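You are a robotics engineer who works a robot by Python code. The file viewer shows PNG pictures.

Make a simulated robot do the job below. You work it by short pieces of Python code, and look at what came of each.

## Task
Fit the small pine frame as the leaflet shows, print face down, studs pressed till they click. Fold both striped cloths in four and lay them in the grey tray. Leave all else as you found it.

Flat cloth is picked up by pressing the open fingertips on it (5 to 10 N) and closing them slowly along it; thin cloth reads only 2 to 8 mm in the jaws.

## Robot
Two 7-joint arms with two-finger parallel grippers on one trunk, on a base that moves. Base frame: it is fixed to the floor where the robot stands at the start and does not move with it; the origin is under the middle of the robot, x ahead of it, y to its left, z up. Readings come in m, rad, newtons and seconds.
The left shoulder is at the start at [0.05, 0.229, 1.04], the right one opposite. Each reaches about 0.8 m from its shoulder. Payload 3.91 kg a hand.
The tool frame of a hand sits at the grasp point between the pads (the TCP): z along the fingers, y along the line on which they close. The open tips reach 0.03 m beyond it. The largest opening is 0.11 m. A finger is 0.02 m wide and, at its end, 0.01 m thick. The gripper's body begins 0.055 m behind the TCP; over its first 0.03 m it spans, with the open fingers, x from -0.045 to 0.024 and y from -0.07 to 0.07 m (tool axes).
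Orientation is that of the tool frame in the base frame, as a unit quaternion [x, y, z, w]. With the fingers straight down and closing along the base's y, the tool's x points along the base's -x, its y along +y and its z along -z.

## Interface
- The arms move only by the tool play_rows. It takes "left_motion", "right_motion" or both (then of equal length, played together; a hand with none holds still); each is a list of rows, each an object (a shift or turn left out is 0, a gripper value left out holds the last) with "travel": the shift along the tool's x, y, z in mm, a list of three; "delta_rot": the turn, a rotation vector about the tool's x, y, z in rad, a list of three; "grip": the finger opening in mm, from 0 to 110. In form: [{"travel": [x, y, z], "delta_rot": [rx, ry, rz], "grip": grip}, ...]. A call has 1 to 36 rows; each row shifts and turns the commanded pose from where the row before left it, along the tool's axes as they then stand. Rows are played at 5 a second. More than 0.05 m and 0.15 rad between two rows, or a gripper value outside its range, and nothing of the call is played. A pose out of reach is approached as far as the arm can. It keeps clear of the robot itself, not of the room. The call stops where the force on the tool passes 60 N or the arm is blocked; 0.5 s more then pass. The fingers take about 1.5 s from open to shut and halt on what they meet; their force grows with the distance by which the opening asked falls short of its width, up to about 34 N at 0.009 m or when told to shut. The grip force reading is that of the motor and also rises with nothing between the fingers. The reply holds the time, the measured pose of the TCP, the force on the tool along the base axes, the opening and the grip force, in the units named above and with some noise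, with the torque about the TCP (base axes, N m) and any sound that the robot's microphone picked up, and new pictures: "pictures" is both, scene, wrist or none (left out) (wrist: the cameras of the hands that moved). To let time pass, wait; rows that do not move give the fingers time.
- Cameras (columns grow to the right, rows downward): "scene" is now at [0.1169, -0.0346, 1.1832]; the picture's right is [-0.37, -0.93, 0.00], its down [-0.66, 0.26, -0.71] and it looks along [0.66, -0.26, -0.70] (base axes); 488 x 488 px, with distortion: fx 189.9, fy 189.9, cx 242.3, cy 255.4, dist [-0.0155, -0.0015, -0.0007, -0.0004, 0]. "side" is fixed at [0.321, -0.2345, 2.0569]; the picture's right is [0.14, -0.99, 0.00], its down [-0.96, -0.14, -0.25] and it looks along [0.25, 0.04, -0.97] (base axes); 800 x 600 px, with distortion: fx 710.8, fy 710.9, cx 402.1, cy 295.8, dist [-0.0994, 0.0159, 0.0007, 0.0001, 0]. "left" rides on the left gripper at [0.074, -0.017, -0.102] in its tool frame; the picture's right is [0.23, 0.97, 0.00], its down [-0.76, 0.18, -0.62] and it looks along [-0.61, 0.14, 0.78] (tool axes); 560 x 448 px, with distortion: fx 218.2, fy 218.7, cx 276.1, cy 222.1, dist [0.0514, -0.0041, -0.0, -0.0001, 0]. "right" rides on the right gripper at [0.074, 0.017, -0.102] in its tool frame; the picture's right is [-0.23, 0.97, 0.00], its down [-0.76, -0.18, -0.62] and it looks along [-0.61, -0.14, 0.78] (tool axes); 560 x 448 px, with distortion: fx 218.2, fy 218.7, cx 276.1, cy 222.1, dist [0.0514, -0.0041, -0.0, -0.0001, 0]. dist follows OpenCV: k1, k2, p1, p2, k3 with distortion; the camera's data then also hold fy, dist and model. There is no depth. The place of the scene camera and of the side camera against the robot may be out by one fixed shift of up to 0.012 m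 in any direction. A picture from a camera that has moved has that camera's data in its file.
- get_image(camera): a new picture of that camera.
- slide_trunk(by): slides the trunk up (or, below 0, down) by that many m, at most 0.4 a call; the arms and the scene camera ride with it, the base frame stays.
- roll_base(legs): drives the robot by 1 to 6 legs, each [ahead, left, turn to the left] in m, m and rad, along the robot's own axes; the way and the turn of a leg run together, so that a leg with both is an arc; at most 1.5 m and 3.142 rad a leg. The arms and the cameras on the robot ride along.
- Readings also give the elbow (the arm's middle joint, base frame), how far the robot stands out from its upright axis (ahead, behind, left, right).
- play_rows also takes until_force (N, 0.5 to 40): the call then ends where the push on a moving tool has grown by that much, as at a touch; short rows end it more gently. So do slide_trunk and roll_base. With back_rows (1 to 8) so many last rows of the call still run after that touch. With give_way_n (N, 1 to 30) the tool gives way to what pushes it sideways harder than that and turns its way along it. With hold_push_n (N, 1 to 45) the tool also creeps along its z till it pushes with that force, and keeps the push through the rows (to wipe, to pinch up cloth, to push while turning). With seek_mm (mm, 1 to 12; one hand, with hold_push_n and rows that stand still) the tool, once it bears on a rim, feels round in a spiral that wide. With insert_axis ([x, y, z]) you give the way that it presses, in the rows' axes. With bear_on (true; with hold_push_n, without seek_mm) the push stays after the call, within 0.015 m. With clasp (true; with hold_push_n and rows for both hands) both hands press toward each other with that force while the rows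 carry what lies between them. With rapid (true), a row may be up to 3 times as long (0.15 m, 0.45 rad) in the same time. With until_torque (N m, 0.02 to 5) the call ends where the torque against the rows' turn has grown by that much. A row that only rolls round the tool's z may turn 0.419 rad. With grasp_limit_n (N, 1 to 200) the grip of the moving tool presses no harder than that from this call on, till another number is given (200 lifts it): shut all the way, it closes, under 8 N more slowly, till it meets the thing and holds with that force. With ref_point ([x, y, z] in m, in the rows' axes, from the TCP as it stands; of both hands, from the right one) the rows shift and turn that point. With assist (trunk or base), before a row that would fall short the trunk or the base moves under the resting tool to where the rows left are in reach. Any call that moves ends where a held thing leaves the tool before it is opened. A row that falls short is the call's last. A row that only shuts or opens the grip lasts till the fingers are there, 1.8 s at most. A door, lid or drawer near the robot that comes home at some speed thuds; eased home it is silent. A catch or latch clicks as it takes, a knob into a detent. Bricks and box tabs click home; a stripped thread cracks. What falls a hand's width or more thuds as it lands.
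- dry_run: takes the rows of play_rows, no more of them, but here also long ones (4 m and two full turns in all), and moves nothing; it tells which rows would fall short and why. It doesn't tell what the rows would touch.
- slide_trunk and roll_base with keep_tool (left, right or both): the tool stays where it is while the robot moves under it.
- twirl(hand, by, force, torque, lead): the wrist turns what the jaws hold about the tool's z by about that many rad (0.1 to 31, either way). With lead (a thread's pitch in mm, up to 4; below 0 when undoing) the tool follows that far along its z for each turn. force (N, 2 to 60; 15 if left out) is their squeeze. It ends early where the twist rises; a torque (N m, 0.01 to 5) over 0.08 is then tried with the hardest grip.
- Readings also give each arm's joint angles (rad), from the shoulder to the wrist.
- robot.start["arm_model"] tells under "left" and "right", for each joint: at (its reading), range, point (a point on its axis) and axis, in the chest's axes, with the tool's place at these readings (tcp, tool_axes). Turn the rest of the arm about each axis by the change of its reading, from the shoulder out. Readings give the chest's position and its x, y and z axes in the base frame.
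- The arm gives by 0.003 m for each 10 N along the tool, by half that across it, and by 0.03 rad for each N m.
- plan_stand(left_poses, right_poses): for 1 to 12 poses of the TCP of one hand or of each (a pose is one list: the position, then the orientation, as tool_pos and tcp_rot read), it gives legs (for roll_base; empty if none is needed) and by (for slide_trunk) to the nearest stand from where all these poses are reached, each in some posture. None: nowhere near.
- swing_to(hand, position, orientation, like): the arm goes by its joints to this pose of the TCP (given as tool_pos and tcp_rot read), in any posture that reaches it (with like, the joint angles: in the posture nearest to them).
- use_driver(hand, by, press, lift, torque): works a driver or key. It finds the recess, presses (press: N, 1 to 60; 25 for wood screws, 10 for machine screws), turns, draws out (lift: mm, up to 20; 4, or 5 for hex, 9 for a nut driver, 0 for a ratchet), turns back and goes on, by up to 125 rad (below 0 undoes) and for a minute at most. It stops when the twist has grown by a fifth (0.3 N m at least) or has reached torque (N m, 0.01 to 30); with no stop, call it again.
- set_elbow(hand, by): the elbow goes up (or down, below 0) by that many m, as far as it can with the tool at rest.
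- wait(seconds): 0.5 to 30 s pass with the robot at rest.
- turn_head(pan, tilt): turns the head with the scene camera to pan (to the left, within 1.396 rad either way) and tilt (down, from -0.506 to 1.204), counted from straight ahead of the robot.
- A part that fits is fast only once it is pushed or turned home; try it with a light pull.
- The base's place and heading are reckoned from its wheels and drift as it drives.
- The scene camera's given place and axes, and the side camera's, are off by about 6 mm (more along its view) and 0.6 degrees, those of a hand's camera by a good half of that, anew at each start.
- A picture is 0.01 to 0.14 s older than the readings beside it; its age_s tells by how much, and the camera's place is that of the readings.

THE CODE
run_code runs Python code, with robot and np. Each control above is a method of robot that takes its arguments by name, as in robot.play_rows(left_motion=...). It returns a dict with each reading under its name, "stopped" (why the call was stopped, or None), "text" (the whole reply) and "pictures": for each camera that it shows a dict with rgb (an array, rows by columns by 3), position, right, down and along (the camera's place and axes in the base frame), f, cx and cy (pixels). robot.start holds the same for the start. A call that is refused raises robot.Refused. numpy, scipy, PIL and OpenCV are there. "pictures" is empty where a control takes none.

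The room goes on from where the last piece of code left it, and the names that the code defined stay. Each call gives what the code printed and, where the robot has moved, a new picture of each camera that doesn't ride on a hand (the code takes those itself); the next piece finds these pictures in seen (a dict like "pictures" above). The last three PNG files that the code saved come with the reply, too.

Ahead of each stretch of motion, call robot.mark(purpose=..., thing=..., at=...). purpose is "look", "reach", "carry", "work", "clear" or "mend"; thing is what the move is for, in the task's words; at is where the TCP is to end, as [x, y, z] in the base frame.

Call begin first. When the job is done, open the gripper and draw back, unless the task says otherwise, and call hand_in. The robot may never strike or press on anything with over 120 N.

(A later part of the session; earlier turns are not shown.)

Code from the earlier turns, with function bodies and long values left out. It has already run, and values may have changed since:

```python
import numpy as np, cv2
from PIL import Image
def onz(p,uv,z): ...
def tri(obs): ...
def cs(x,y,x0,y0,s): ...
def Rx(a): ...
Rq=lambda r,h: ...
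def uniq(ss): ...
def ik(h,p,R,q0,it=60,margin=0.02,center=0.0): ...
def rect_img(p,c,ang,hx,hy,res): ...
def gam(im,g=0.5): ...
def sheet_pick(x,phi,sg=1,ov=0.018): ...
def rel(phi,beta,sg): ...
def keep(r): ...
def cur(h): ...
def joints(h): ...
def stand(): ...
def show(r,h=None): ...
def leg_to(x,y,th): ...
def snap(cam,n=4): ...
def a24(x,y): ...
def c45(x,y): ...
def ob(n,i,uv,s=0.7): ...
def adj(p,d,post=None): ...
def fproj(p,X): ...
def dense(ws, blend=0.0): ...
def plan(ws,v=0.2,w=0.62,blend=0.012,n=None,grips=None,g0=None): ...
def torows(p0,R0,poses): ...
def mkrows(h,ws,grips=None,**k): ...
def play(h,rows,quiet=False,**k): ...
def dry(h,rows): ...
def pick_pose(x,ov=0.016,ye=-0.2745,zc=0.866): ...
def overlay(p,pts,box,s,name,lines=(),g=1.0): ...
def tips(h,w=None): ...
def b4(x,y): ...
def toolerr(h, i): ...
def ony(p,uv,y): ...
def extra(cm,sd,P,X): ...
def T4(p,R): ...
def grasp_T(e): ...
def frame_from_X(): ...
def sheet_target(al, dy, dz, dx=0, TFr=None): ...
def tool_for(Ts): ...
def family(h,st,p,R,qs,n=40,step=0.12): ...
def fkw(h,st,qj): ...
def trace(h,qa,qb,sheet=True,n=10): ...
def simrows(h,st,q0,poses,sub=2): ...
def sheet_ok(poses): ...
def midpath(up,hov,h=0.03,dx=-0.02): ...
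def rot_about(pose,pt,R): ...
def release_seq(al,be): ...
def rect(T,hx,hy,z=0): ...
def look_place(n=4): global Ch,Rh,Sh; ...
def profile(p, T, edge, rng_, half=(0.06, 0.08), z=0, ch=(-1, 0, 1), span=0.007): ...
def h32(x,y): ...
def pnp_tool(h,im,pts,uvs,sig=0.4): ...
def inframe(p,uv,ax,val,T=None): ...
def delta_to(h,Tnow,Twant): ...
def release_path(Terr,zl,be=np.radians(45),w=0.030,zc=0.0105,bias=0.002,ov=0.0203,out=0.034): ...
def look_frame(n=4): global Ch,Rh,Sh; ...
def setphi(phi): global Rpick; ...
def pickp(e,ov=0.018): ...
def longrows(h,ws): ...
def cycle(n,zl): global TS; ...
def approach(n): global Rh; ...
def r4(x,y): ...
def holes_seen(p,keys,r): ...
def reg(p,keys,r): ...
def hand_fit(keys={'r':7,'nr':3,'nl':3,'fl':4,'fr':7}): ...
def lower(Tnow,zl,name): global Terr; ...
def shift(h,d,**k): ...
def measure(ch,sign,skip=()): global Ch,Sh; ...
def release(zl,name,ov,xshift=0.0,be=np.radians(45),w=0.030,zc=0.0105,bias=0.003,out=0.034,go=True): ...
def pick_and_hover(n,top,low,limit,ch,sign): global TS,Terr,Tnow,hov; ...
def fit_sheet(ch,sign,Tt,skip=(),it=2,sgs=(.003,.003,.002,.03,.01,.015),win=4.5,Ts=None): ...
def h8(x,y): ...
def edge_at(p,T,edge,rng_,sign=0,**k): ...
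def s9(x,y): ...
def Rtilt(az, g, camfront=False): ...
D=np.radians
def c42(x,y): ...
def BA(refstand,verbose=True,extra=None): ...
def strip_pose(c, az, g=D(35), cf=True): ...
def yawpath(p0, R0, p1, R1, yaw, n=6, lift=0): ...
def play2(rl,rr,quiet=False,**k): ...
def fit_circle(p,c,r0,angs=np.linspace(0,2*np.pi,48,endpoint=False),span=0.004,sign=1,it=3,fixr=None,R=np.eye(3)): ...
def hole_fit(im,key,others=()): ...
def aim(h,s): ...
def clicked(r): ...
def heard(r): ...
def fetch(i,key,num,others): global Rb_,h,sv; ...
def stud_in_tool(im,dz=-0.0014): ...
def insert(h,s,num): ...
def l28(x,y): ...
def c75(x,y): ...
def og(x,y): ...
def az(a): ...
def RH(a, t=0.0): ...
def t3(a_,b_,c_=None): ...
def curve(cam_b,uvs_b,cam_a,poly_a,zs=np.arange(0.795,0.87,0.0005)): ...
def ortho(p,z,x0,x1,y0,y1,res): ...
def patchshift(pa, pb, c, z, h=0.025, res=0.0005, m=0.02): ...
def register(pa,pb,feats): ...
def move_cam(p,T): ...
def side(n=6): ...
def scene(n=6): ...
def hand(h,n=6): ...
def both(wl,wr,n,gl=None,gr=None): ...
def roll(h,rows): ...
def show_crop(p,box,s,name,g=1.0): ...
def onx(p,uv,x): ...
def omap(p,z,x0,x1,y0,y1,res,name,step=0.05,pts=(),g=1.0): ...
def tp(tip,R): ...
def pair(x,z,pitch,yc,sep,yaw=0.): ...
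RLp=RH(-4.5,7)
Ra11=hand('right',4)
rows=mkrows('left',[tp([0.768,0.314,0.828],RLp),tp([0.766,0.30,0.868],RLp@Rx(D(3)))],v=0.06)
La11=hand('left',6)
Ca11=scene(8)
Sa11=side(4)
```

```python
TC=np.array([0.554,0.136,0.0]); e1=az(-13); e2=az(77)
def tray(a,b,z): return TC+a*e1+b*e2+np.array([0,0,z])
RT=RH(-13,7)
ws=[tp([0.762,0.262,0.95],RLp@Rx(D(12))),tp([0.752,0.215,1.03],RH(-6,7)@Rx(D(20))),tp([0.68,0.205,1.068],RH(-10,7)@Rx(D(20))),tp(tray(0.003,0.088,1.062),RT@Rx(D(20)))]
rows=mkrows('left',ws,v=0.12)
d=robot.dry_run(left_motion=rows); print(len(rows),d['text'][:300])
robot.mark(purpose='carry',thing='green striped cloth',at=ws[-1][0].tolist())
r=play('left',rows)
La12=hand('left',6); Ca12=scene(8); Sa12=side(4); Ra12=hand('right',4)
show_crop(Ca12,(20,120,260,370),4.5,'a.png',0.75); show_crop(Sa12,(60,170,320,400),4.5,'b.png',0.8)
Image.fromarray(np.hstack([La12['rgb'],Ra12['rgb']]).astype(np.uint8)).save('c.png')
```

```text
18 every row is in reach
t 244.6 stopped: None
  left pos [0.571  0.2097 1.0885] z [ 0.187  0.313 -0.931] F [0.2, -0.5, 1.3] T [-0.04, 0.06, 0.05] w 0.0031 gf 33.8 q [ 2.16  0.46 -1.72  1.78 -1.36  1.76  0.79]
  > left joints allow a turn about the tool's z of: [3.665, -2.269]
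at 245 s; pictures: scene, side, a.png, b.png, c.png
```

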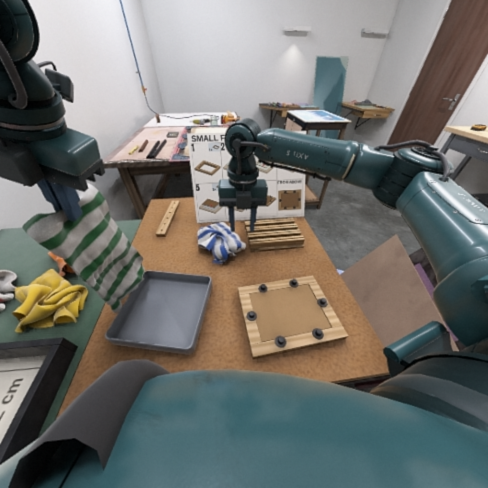

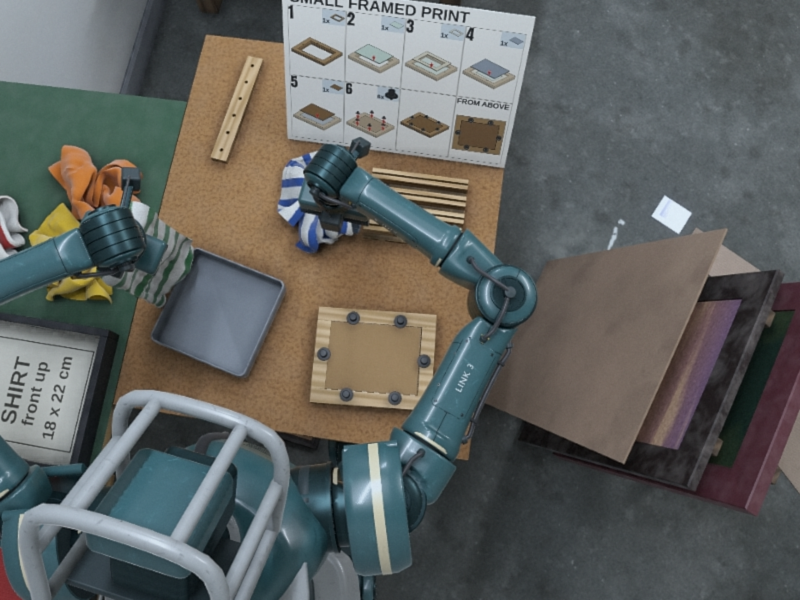

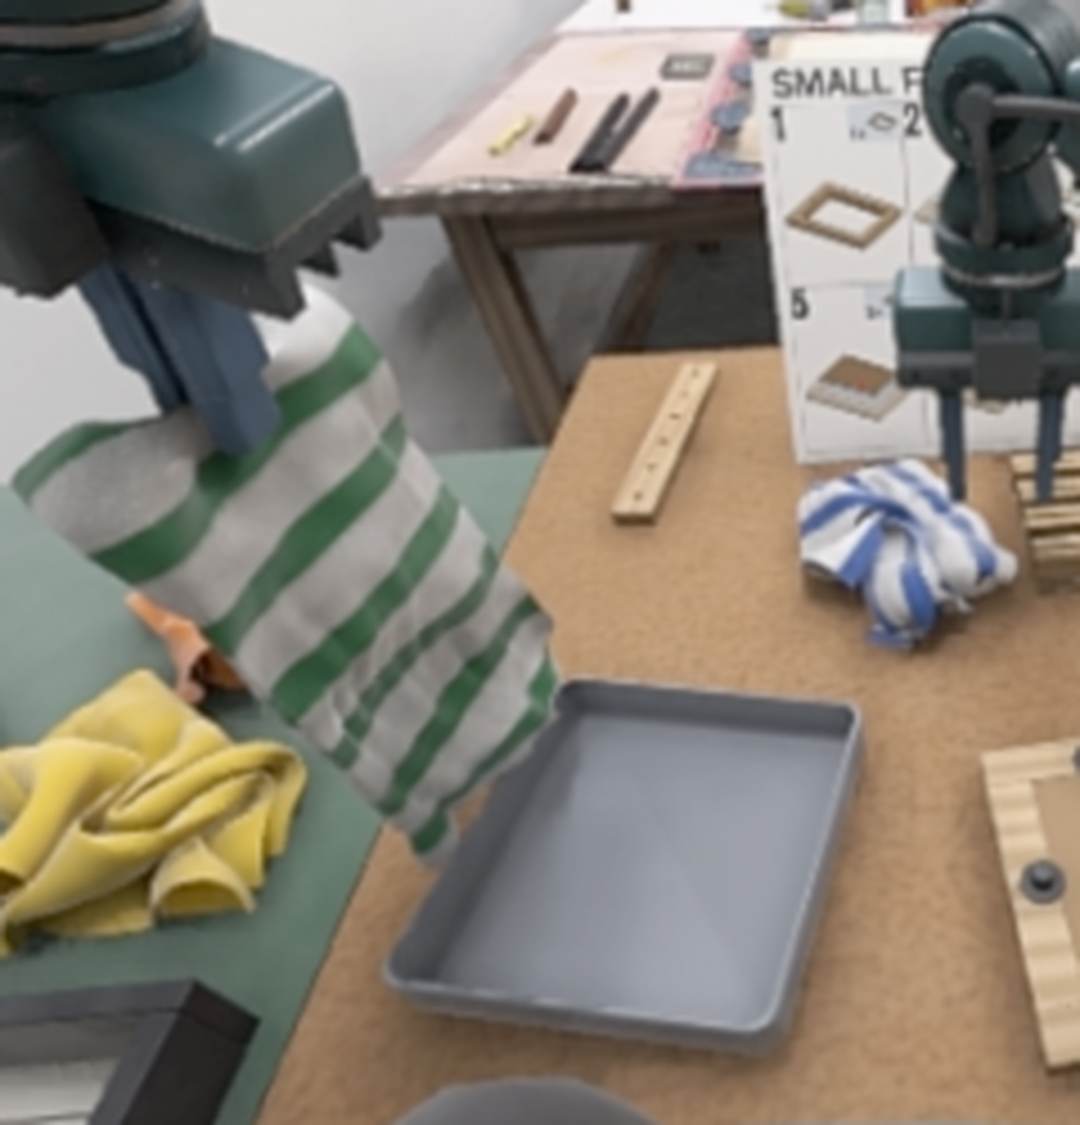

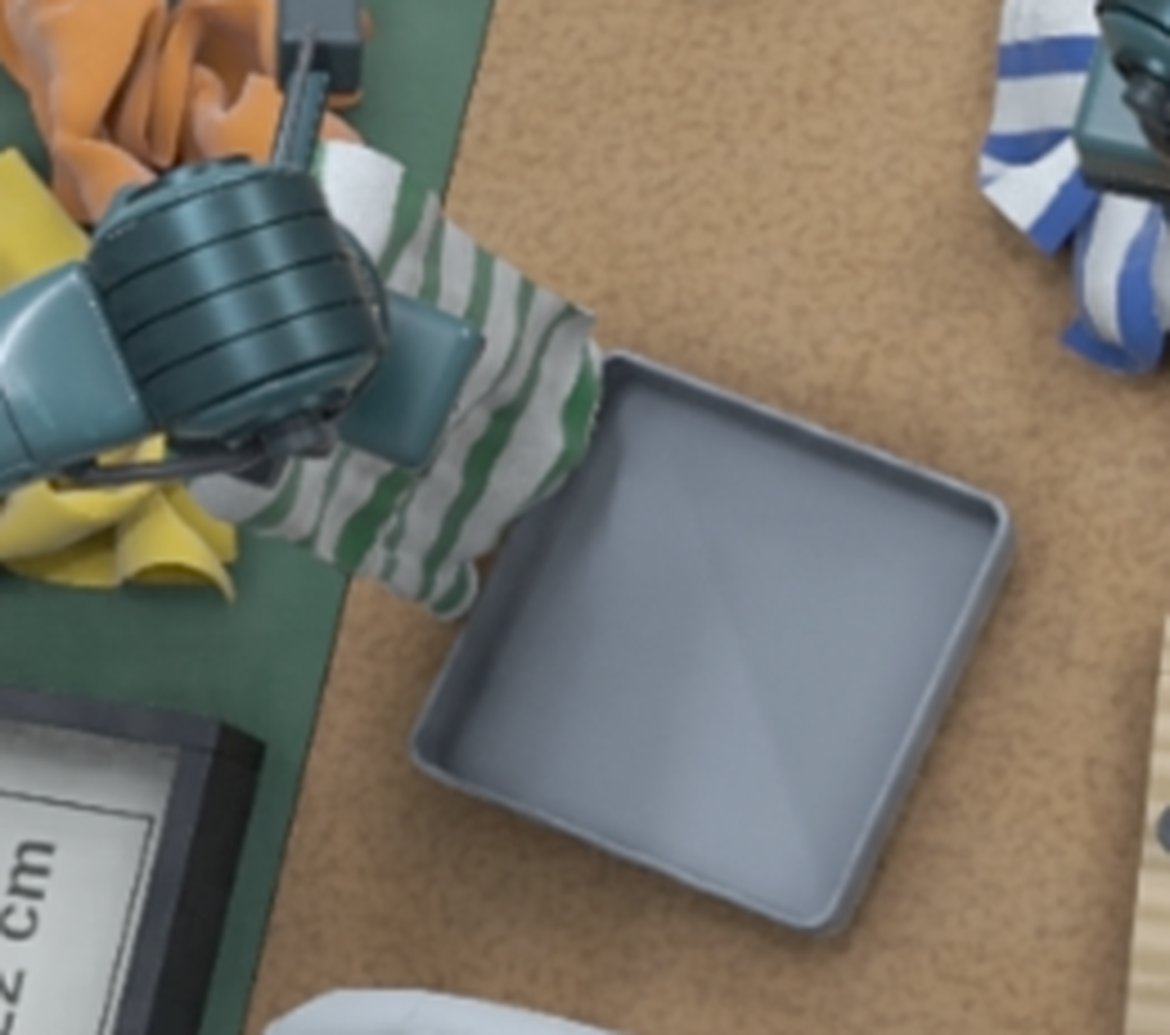

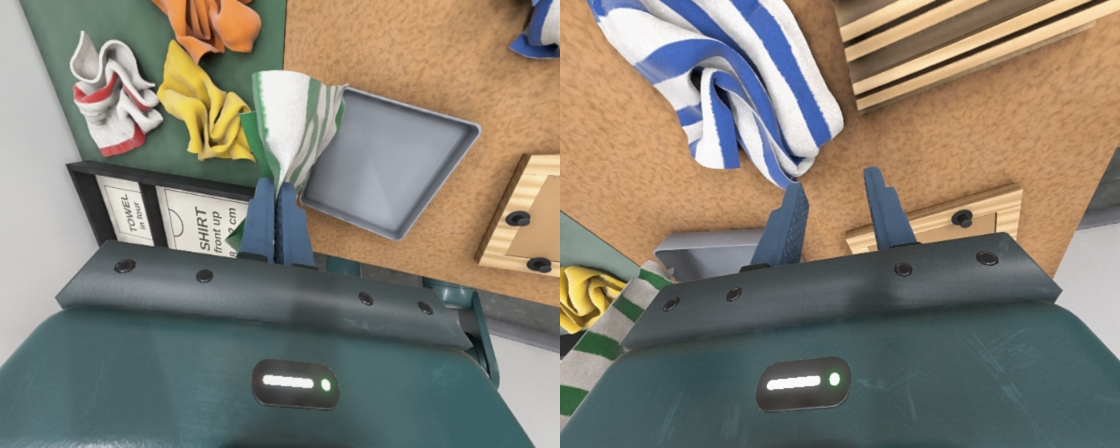

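```python
def tt(X): return np.round([(X-TC)@e1,(X-TC)@e2,X[2]],4)
for n,c_,s_ in [('near bot',(428,862),(450,618)),('far s1',(548,665),(597,345)),('far s2',(530,597),(592,315)),('near s2',(385,815),(418,600))]:
    p,e=tri([(Ca12,cs(*c_,20,120,4.5)),(Sa12,cs(*s_,60,170,4.5))]); print(n,np.round(p,4),tt(p),np.round(e,1))
for n,c_,s_ in [('FR',(857,708),(1003,503)),('NR',(775,1030),(828,925)),('NL',(388,975),(414,757)),('FL',(570,682),(612,353))]:
    p,e=tri([(Ca12,cs(*c_,20,120,4.5)),(Sa12,cs(*s_,60,170,4.5))]); print(n,np.round(p,4),tt(p),np.round(e,1))
for uv in [(480,125),(400,240)]: print('Lcam',tt(onz(La12,uv,0.837)))
show_crop(Ra12,(0,220,200,440),5,'a.png',0.7)
show_crop(La12,(200,40,500,270),4,'b.png',0.9)
```

```text
near bot [0.5375 0.2336 0.8387] [-0.038   0.0914  0.8387] [0.7 0.7]
far s1 [0.6527 0.1979 0.8511] [0.0823 0.0825 0.8511] [2.4 2.4]
far s2 [0.6471 0.183  0.9098] [0.0801 0.0667 0.9098] [3.9 3.9]
near s2 [0.5334 0.2287 0.8875] [-0.0409  0.0857  0.8875] [0.8 0.8]
FR [0.6186 0.026  0.8293] [ 0.0877 -0.0926  0.8293] [0.8 0.8]
NR [0.4435 0.0625 0.8251] [-0.0912 -0.0965  0.8251] [0.5 0.5]
NL [0.4818 0.2347 0.8368] [-0.0925  0.0799  0.8368] [0.4 0.4]
FL [0.6568 0.1961 0.8304] [0.0866 0.0817 0.8304] [0. 0.]
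Lcam [ 0.0855 -0.0886  0.837 ]
Lcam [-0.0926 -0.0927  0.837 ]
at 245 s; pictures: a.png, b.png
```

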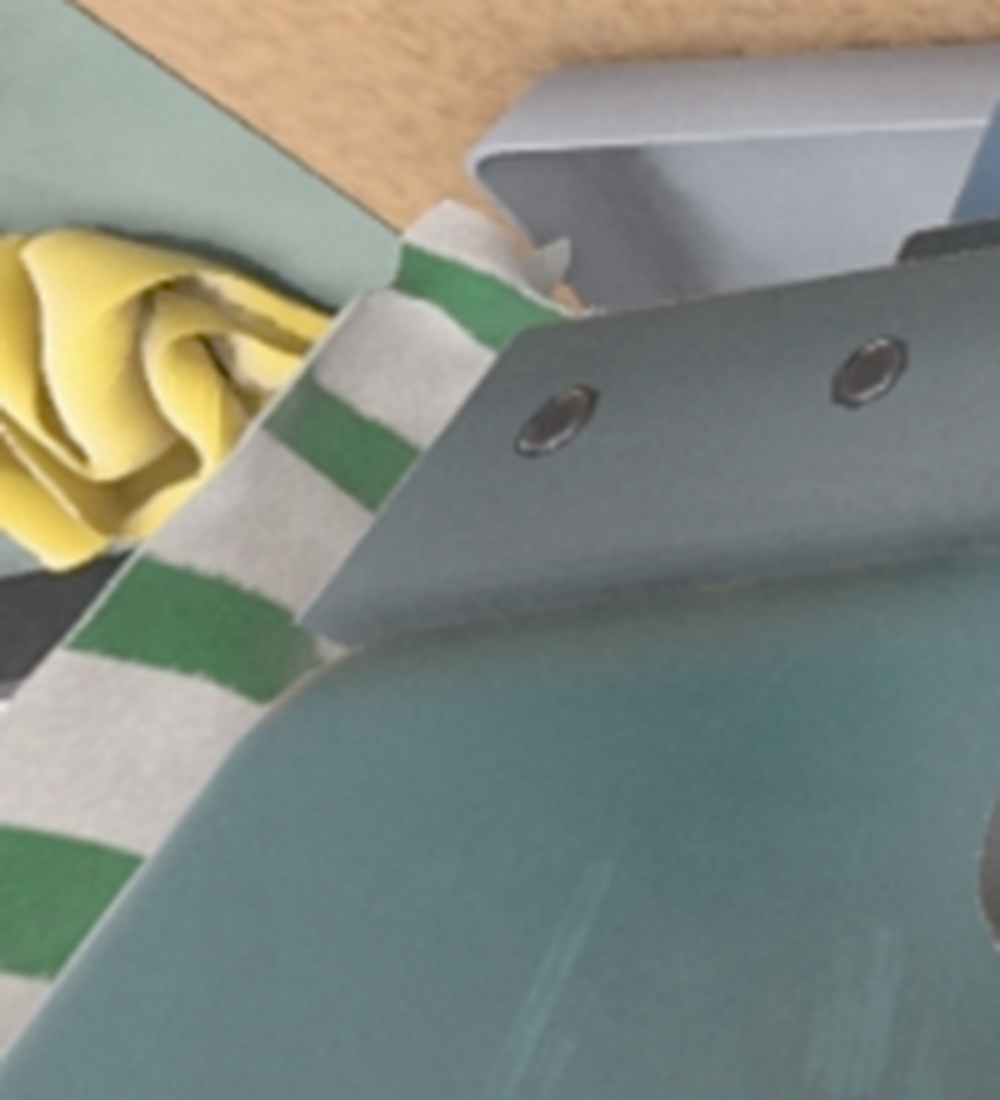

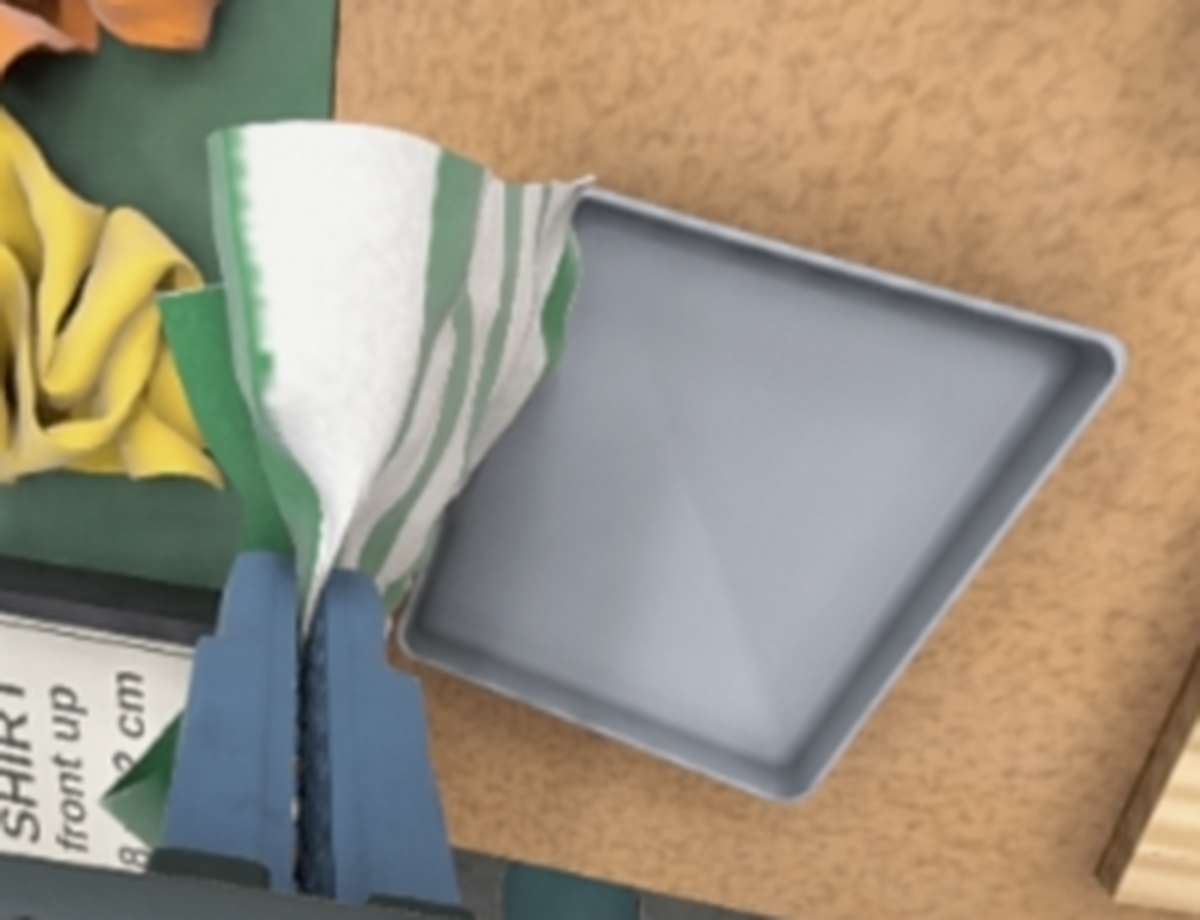

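```python
ws=[tp(tray(-0.008,0.058,1.046),RT@Rx(D(20))),tp(tray(-0.010,0.022,1.016),RT@Rx(D(16)))]
robot.mark(purpose='work',thing='green striped cloth',at=tp(tray(-0.008,0.035,0.825),RT)[0].tolist())
r=play('left',mkrows('left',ws,v=0.06))
La12=hand('left',6); Ca12=scene(8); Sa12=side(4); Ra12=hand('right',4)
show_crop(Ca12,(20,120,260,370),4.5,'a.png',0.75); show_crop(Sa12,(60,170,320,400),4.5,'b.png',0.8)
show_crop(La12,(200,20,520,270),4,'c.png',0.9)
```

```text
t 247.2 stopped: None
  left pos [0.5443 0.153  1.0435] z [ 0.171  0.242 -0.955] F [-0.7, 0.0, 1.3] T [-0.06, -0.07, 0.02] w 0.0031 gf 34.6 q [ 2.09  0.39 -1.7   1.9  -1.34  1.66  0.98]
  > left joints allow a turn about the tool's z of: [4.014, -2.618]
at 247 s; pictures: scene, side, a.png, b.png, c.png
```

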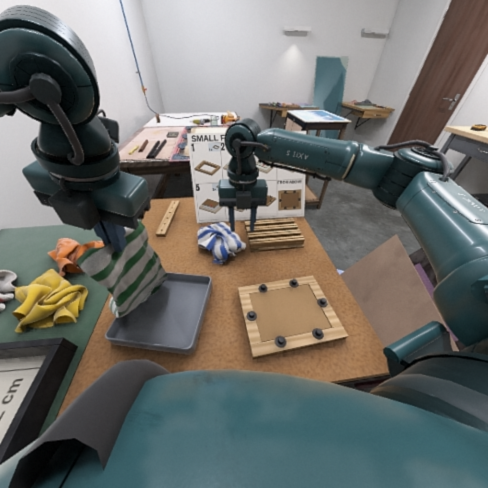

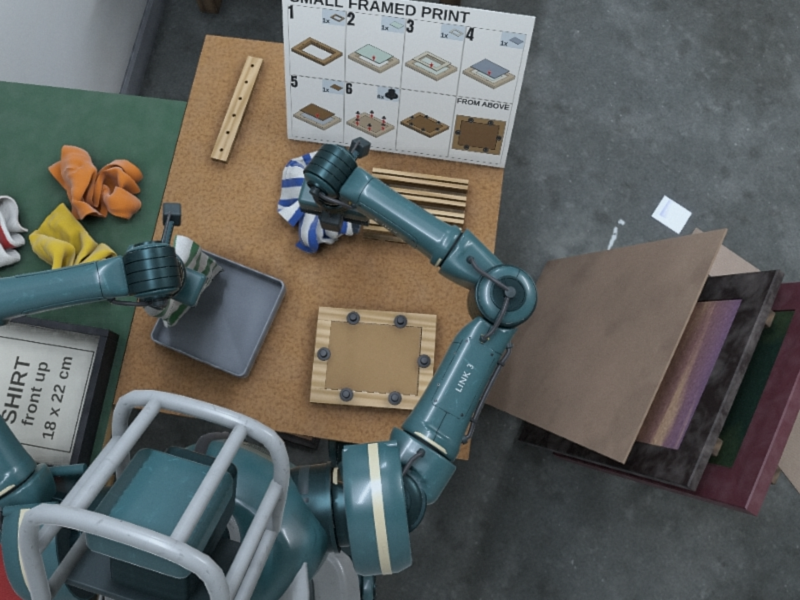

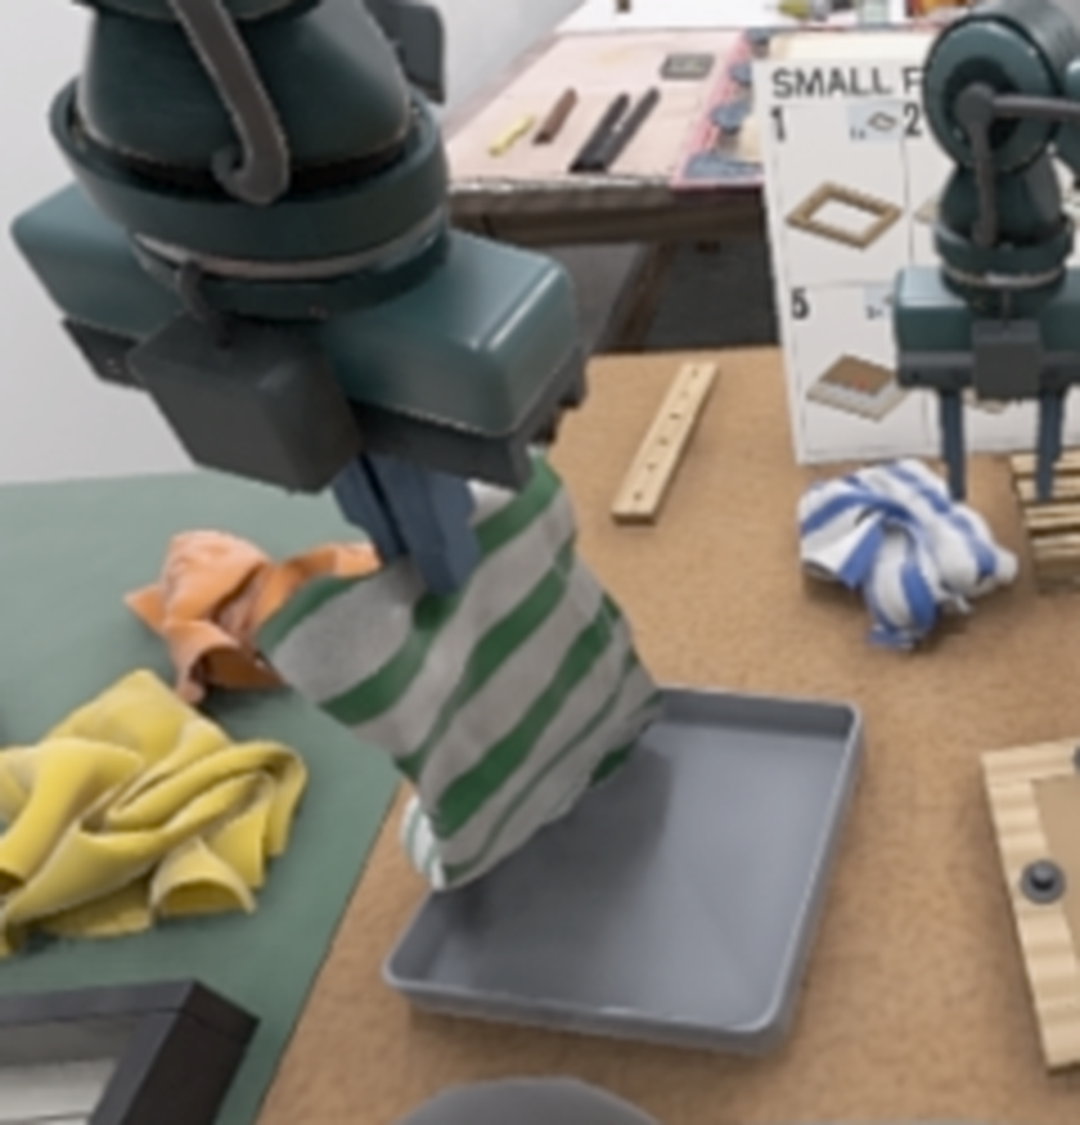

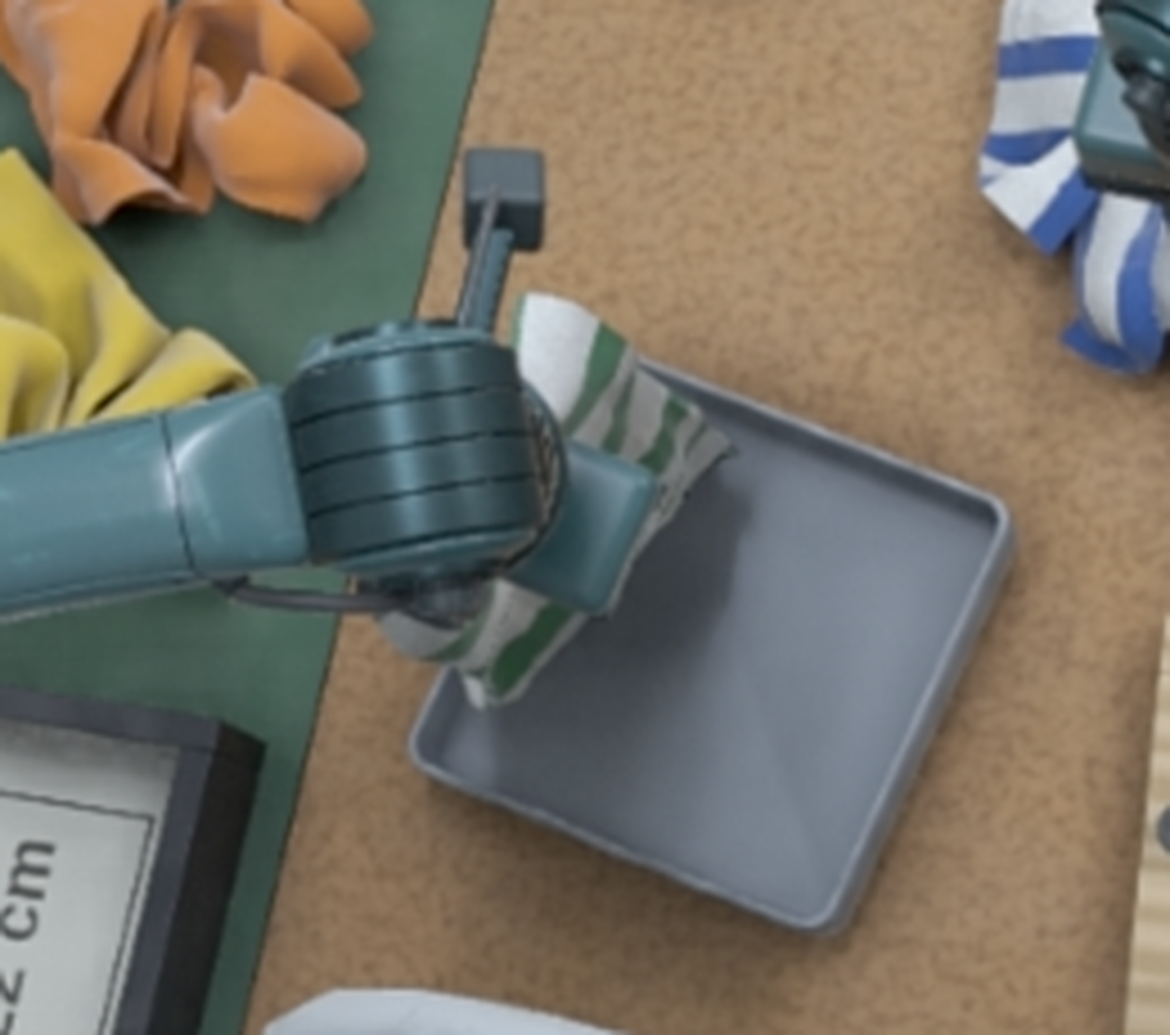

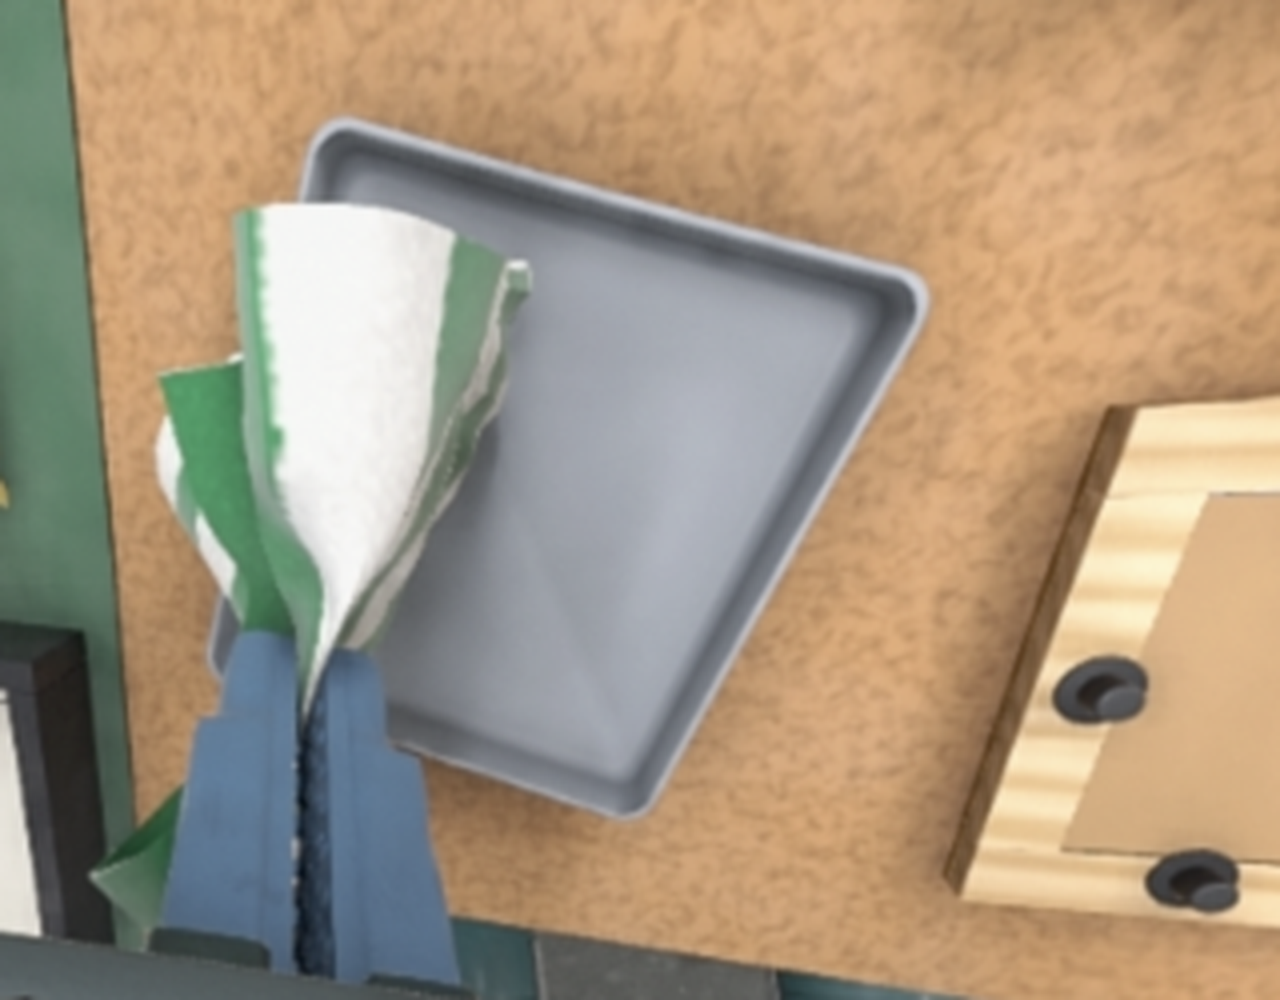

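```python
ws=[tp(tray(-0.008,-0.062,0.988),RT@Rx(D(10)))]
r=play('left',mkrows('left',ws,v=0.06))
def look3(lb=(130,20,450,270)):
    global La12,Ca12,Sa12,Ra12
    La12=hand('left',6); Ca12=scene(8); Sa12=side(4); Ra12=hand('right',4)
    show_crop(Ca12,(80,190,260,370),6,'a.png',0.75); show_crop(Sa12,(120,220,320,400),6,'b.png',0.8)
    show_crop(La12,lb,4,'c.png',0.9)
look3()
```

```text
t 249.5 stopped: None
  left pos [0.527  0.0738 1.0155] z [ 0.158  0.146 -0.976] F [0.5, -0.2, 0.8] T [0.03, 0.08, 0.04] w 0.0031 gf 34.1 q [ 2.05  0.22 -1.67  1.89 -1.31  1.55  1.15]
  > left joints allow a turn about the tool's z of: [4.189, -2.618]
at 250 s; pictures: scene, side, a.png, b.png, c.png
```

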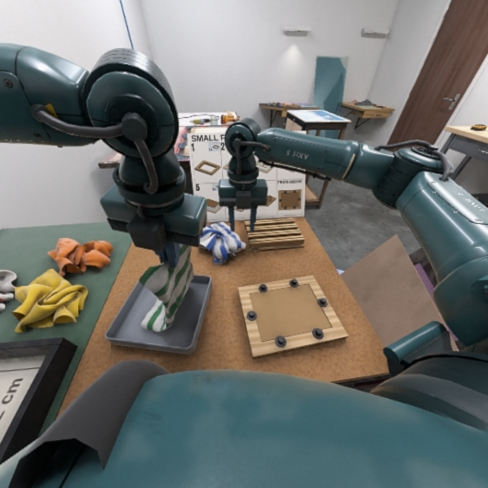

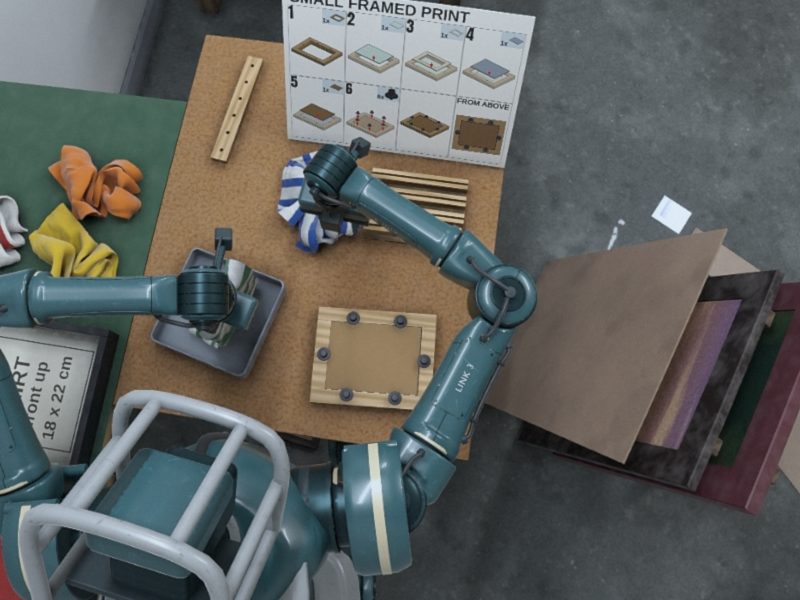

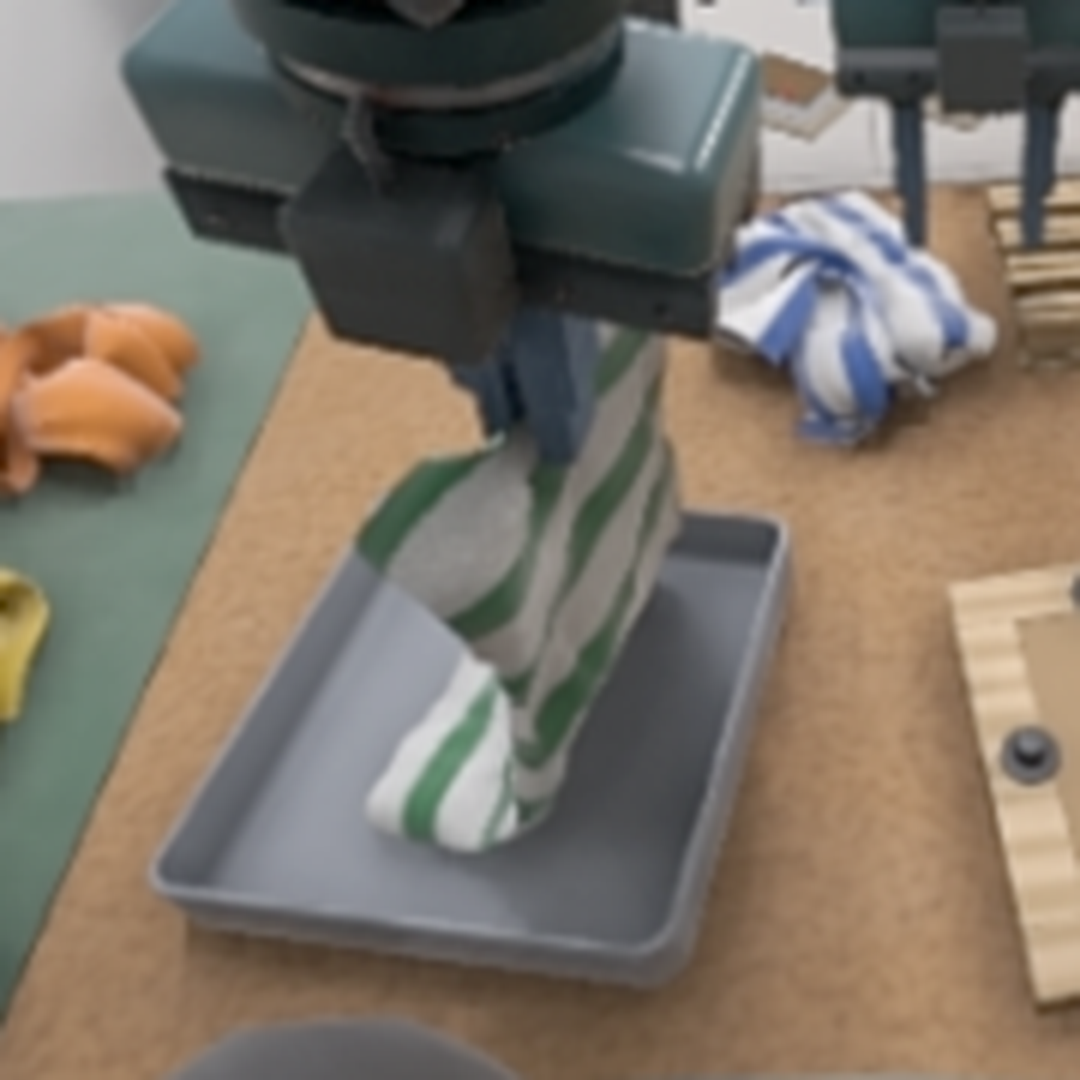

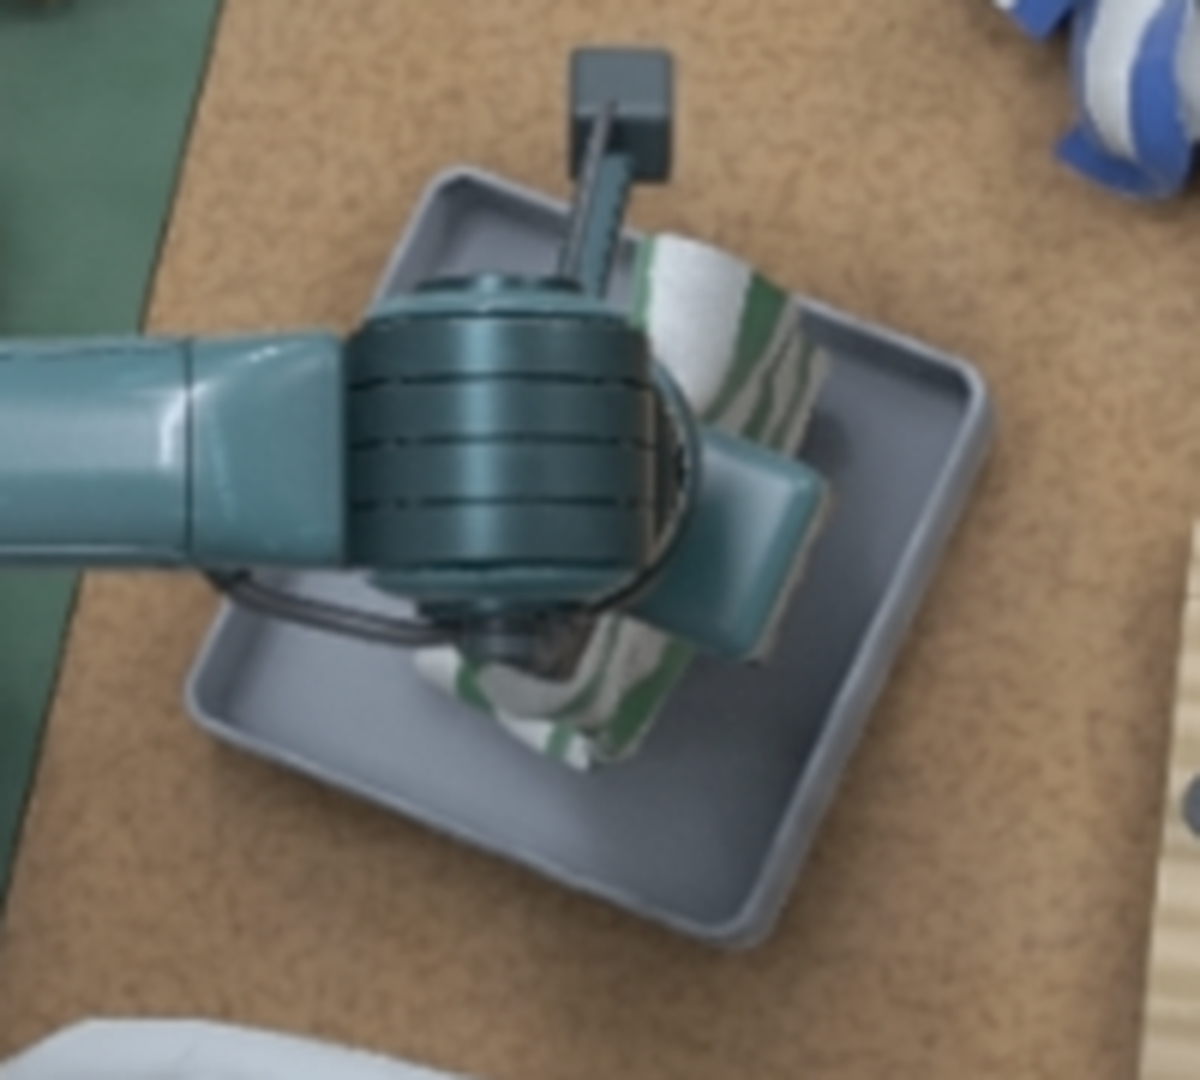

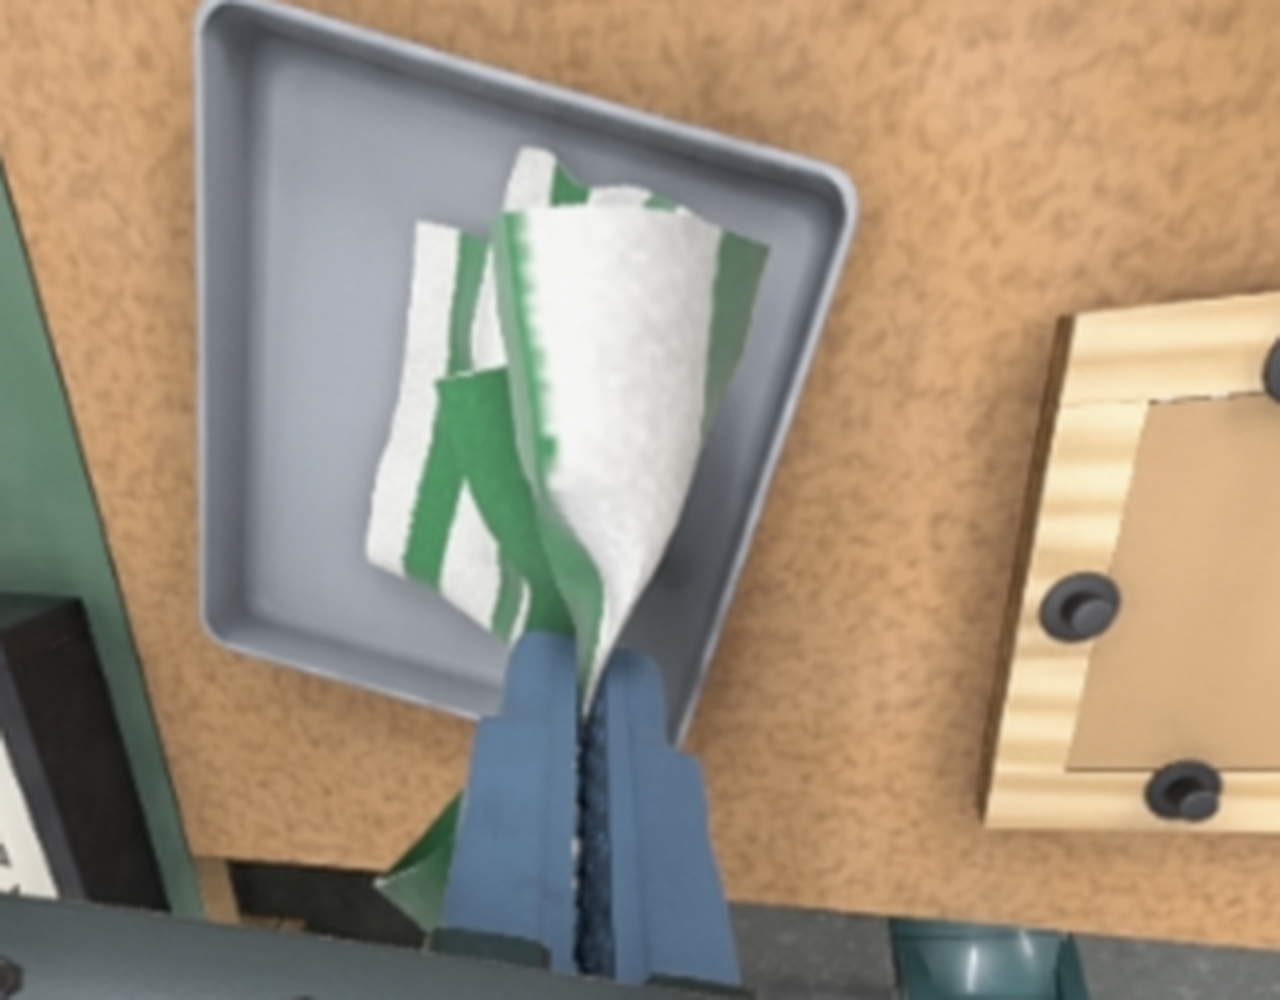

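```python
def omapT(p,z,name,h=0.11,res=0.00025,step=0.02,g=0.9):
    a=np.arange(h,-h,-res); A,B=np.meshgrid(a,a,indexing='ij')
    P=TC+A.ravel()[:,None]*e1+B.ravel()[:,None]*e2; P[:,2]=z
    uv=np.array(fproj(p,P)).reshape(A.shape+(2,)).astype(np.float32)
    im=cv2.remap(p['rgb'].astype(np.float32),uv[...,0],uv[...,1],cv2.INTER_CUBIC)
    im=(255*(np.clip(im,0,255)/255)**g).astype(np.uint8).copy()
    for x in np.arange(-0.1,0.101,step):
        v=int(round((h-x)/res)); cv2.line(im,(0,v),(im.shape[1],v),(255,255,0),1); cv2.line(im,(v,0),(v,im.shape[0]),(255,255,0),1)
        cv2.putText(im,'%.2f'%x,(2,v-2),0,0.45,(255,0,0),1); cv2.putText(im,'%.2f'%x,(v+2,12),0,0.45,(255,0,0),1)
    Image.fromarray(im).save(name)
omapT(La12,0.808,'a.png')
p,e=tri([(Ca12,cs(367,810,80,190,6)),(La12,cs(368,555,130,20,4))]); print(tt(p),e)
print(tt(np.array(La12['position'])))
```

```text
[-0.052   0.0345  0.8151] [np.float64(0.9), np.float64(0.9)]
[ 0.0518 -0.07    1.1295]
at 250 s; pictures: a.png
```

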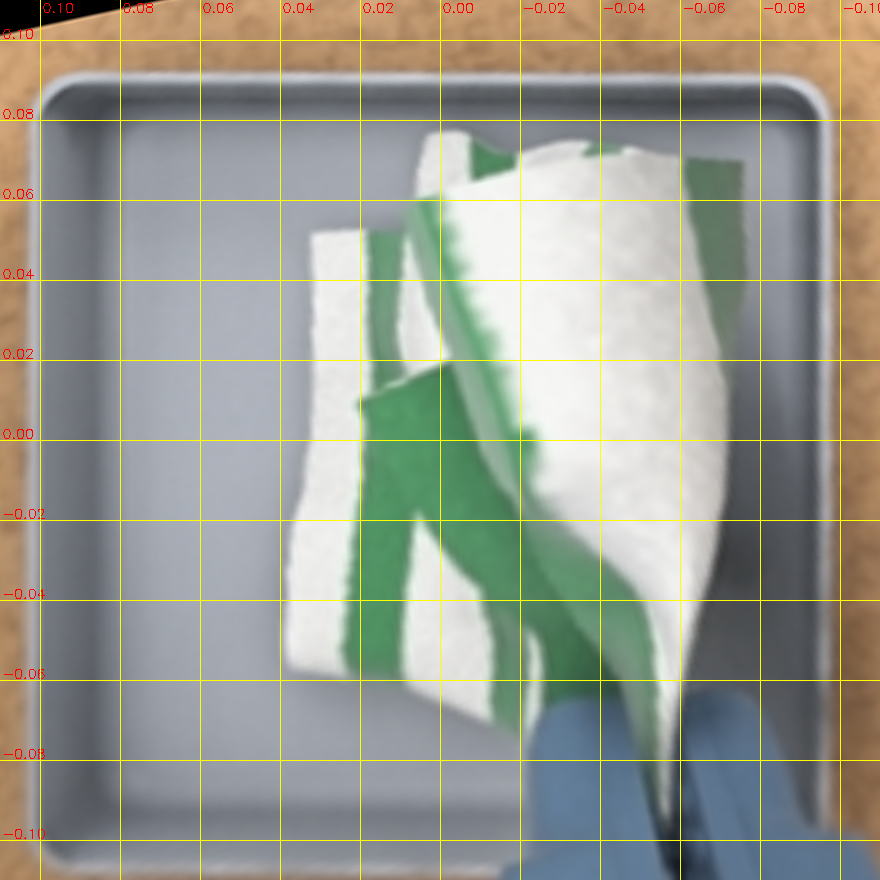

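```python
ws=[tp(tray(-0.008,-0.04,1.003),RT@Rx(D(14))),tp(tray(-0.008,0.014,1.003),RT@Rx(D(20)))]
r=play('left',mkrows('left',ws,v=0.06))
look3(); omapT(La12,0.808,'b.png')
```

```text
t 251.8 stopped: None
  left pos [0.544  0.1433 1.0299] z [ 0.191  0.307 -0.932] F [-0.4, -0.4, 1.3] T [-0.05, -0.01, 0.0] w 0.0031 gf 34.0 q [ 2.1   0.32 -1.74  1.91 -1.37  1.66  1.05]
  > left joints allow a turn about the tool's z of: [4.014, -2.443]
at 252 s; pictures: scene, side, a.png, c.png, b.png
```

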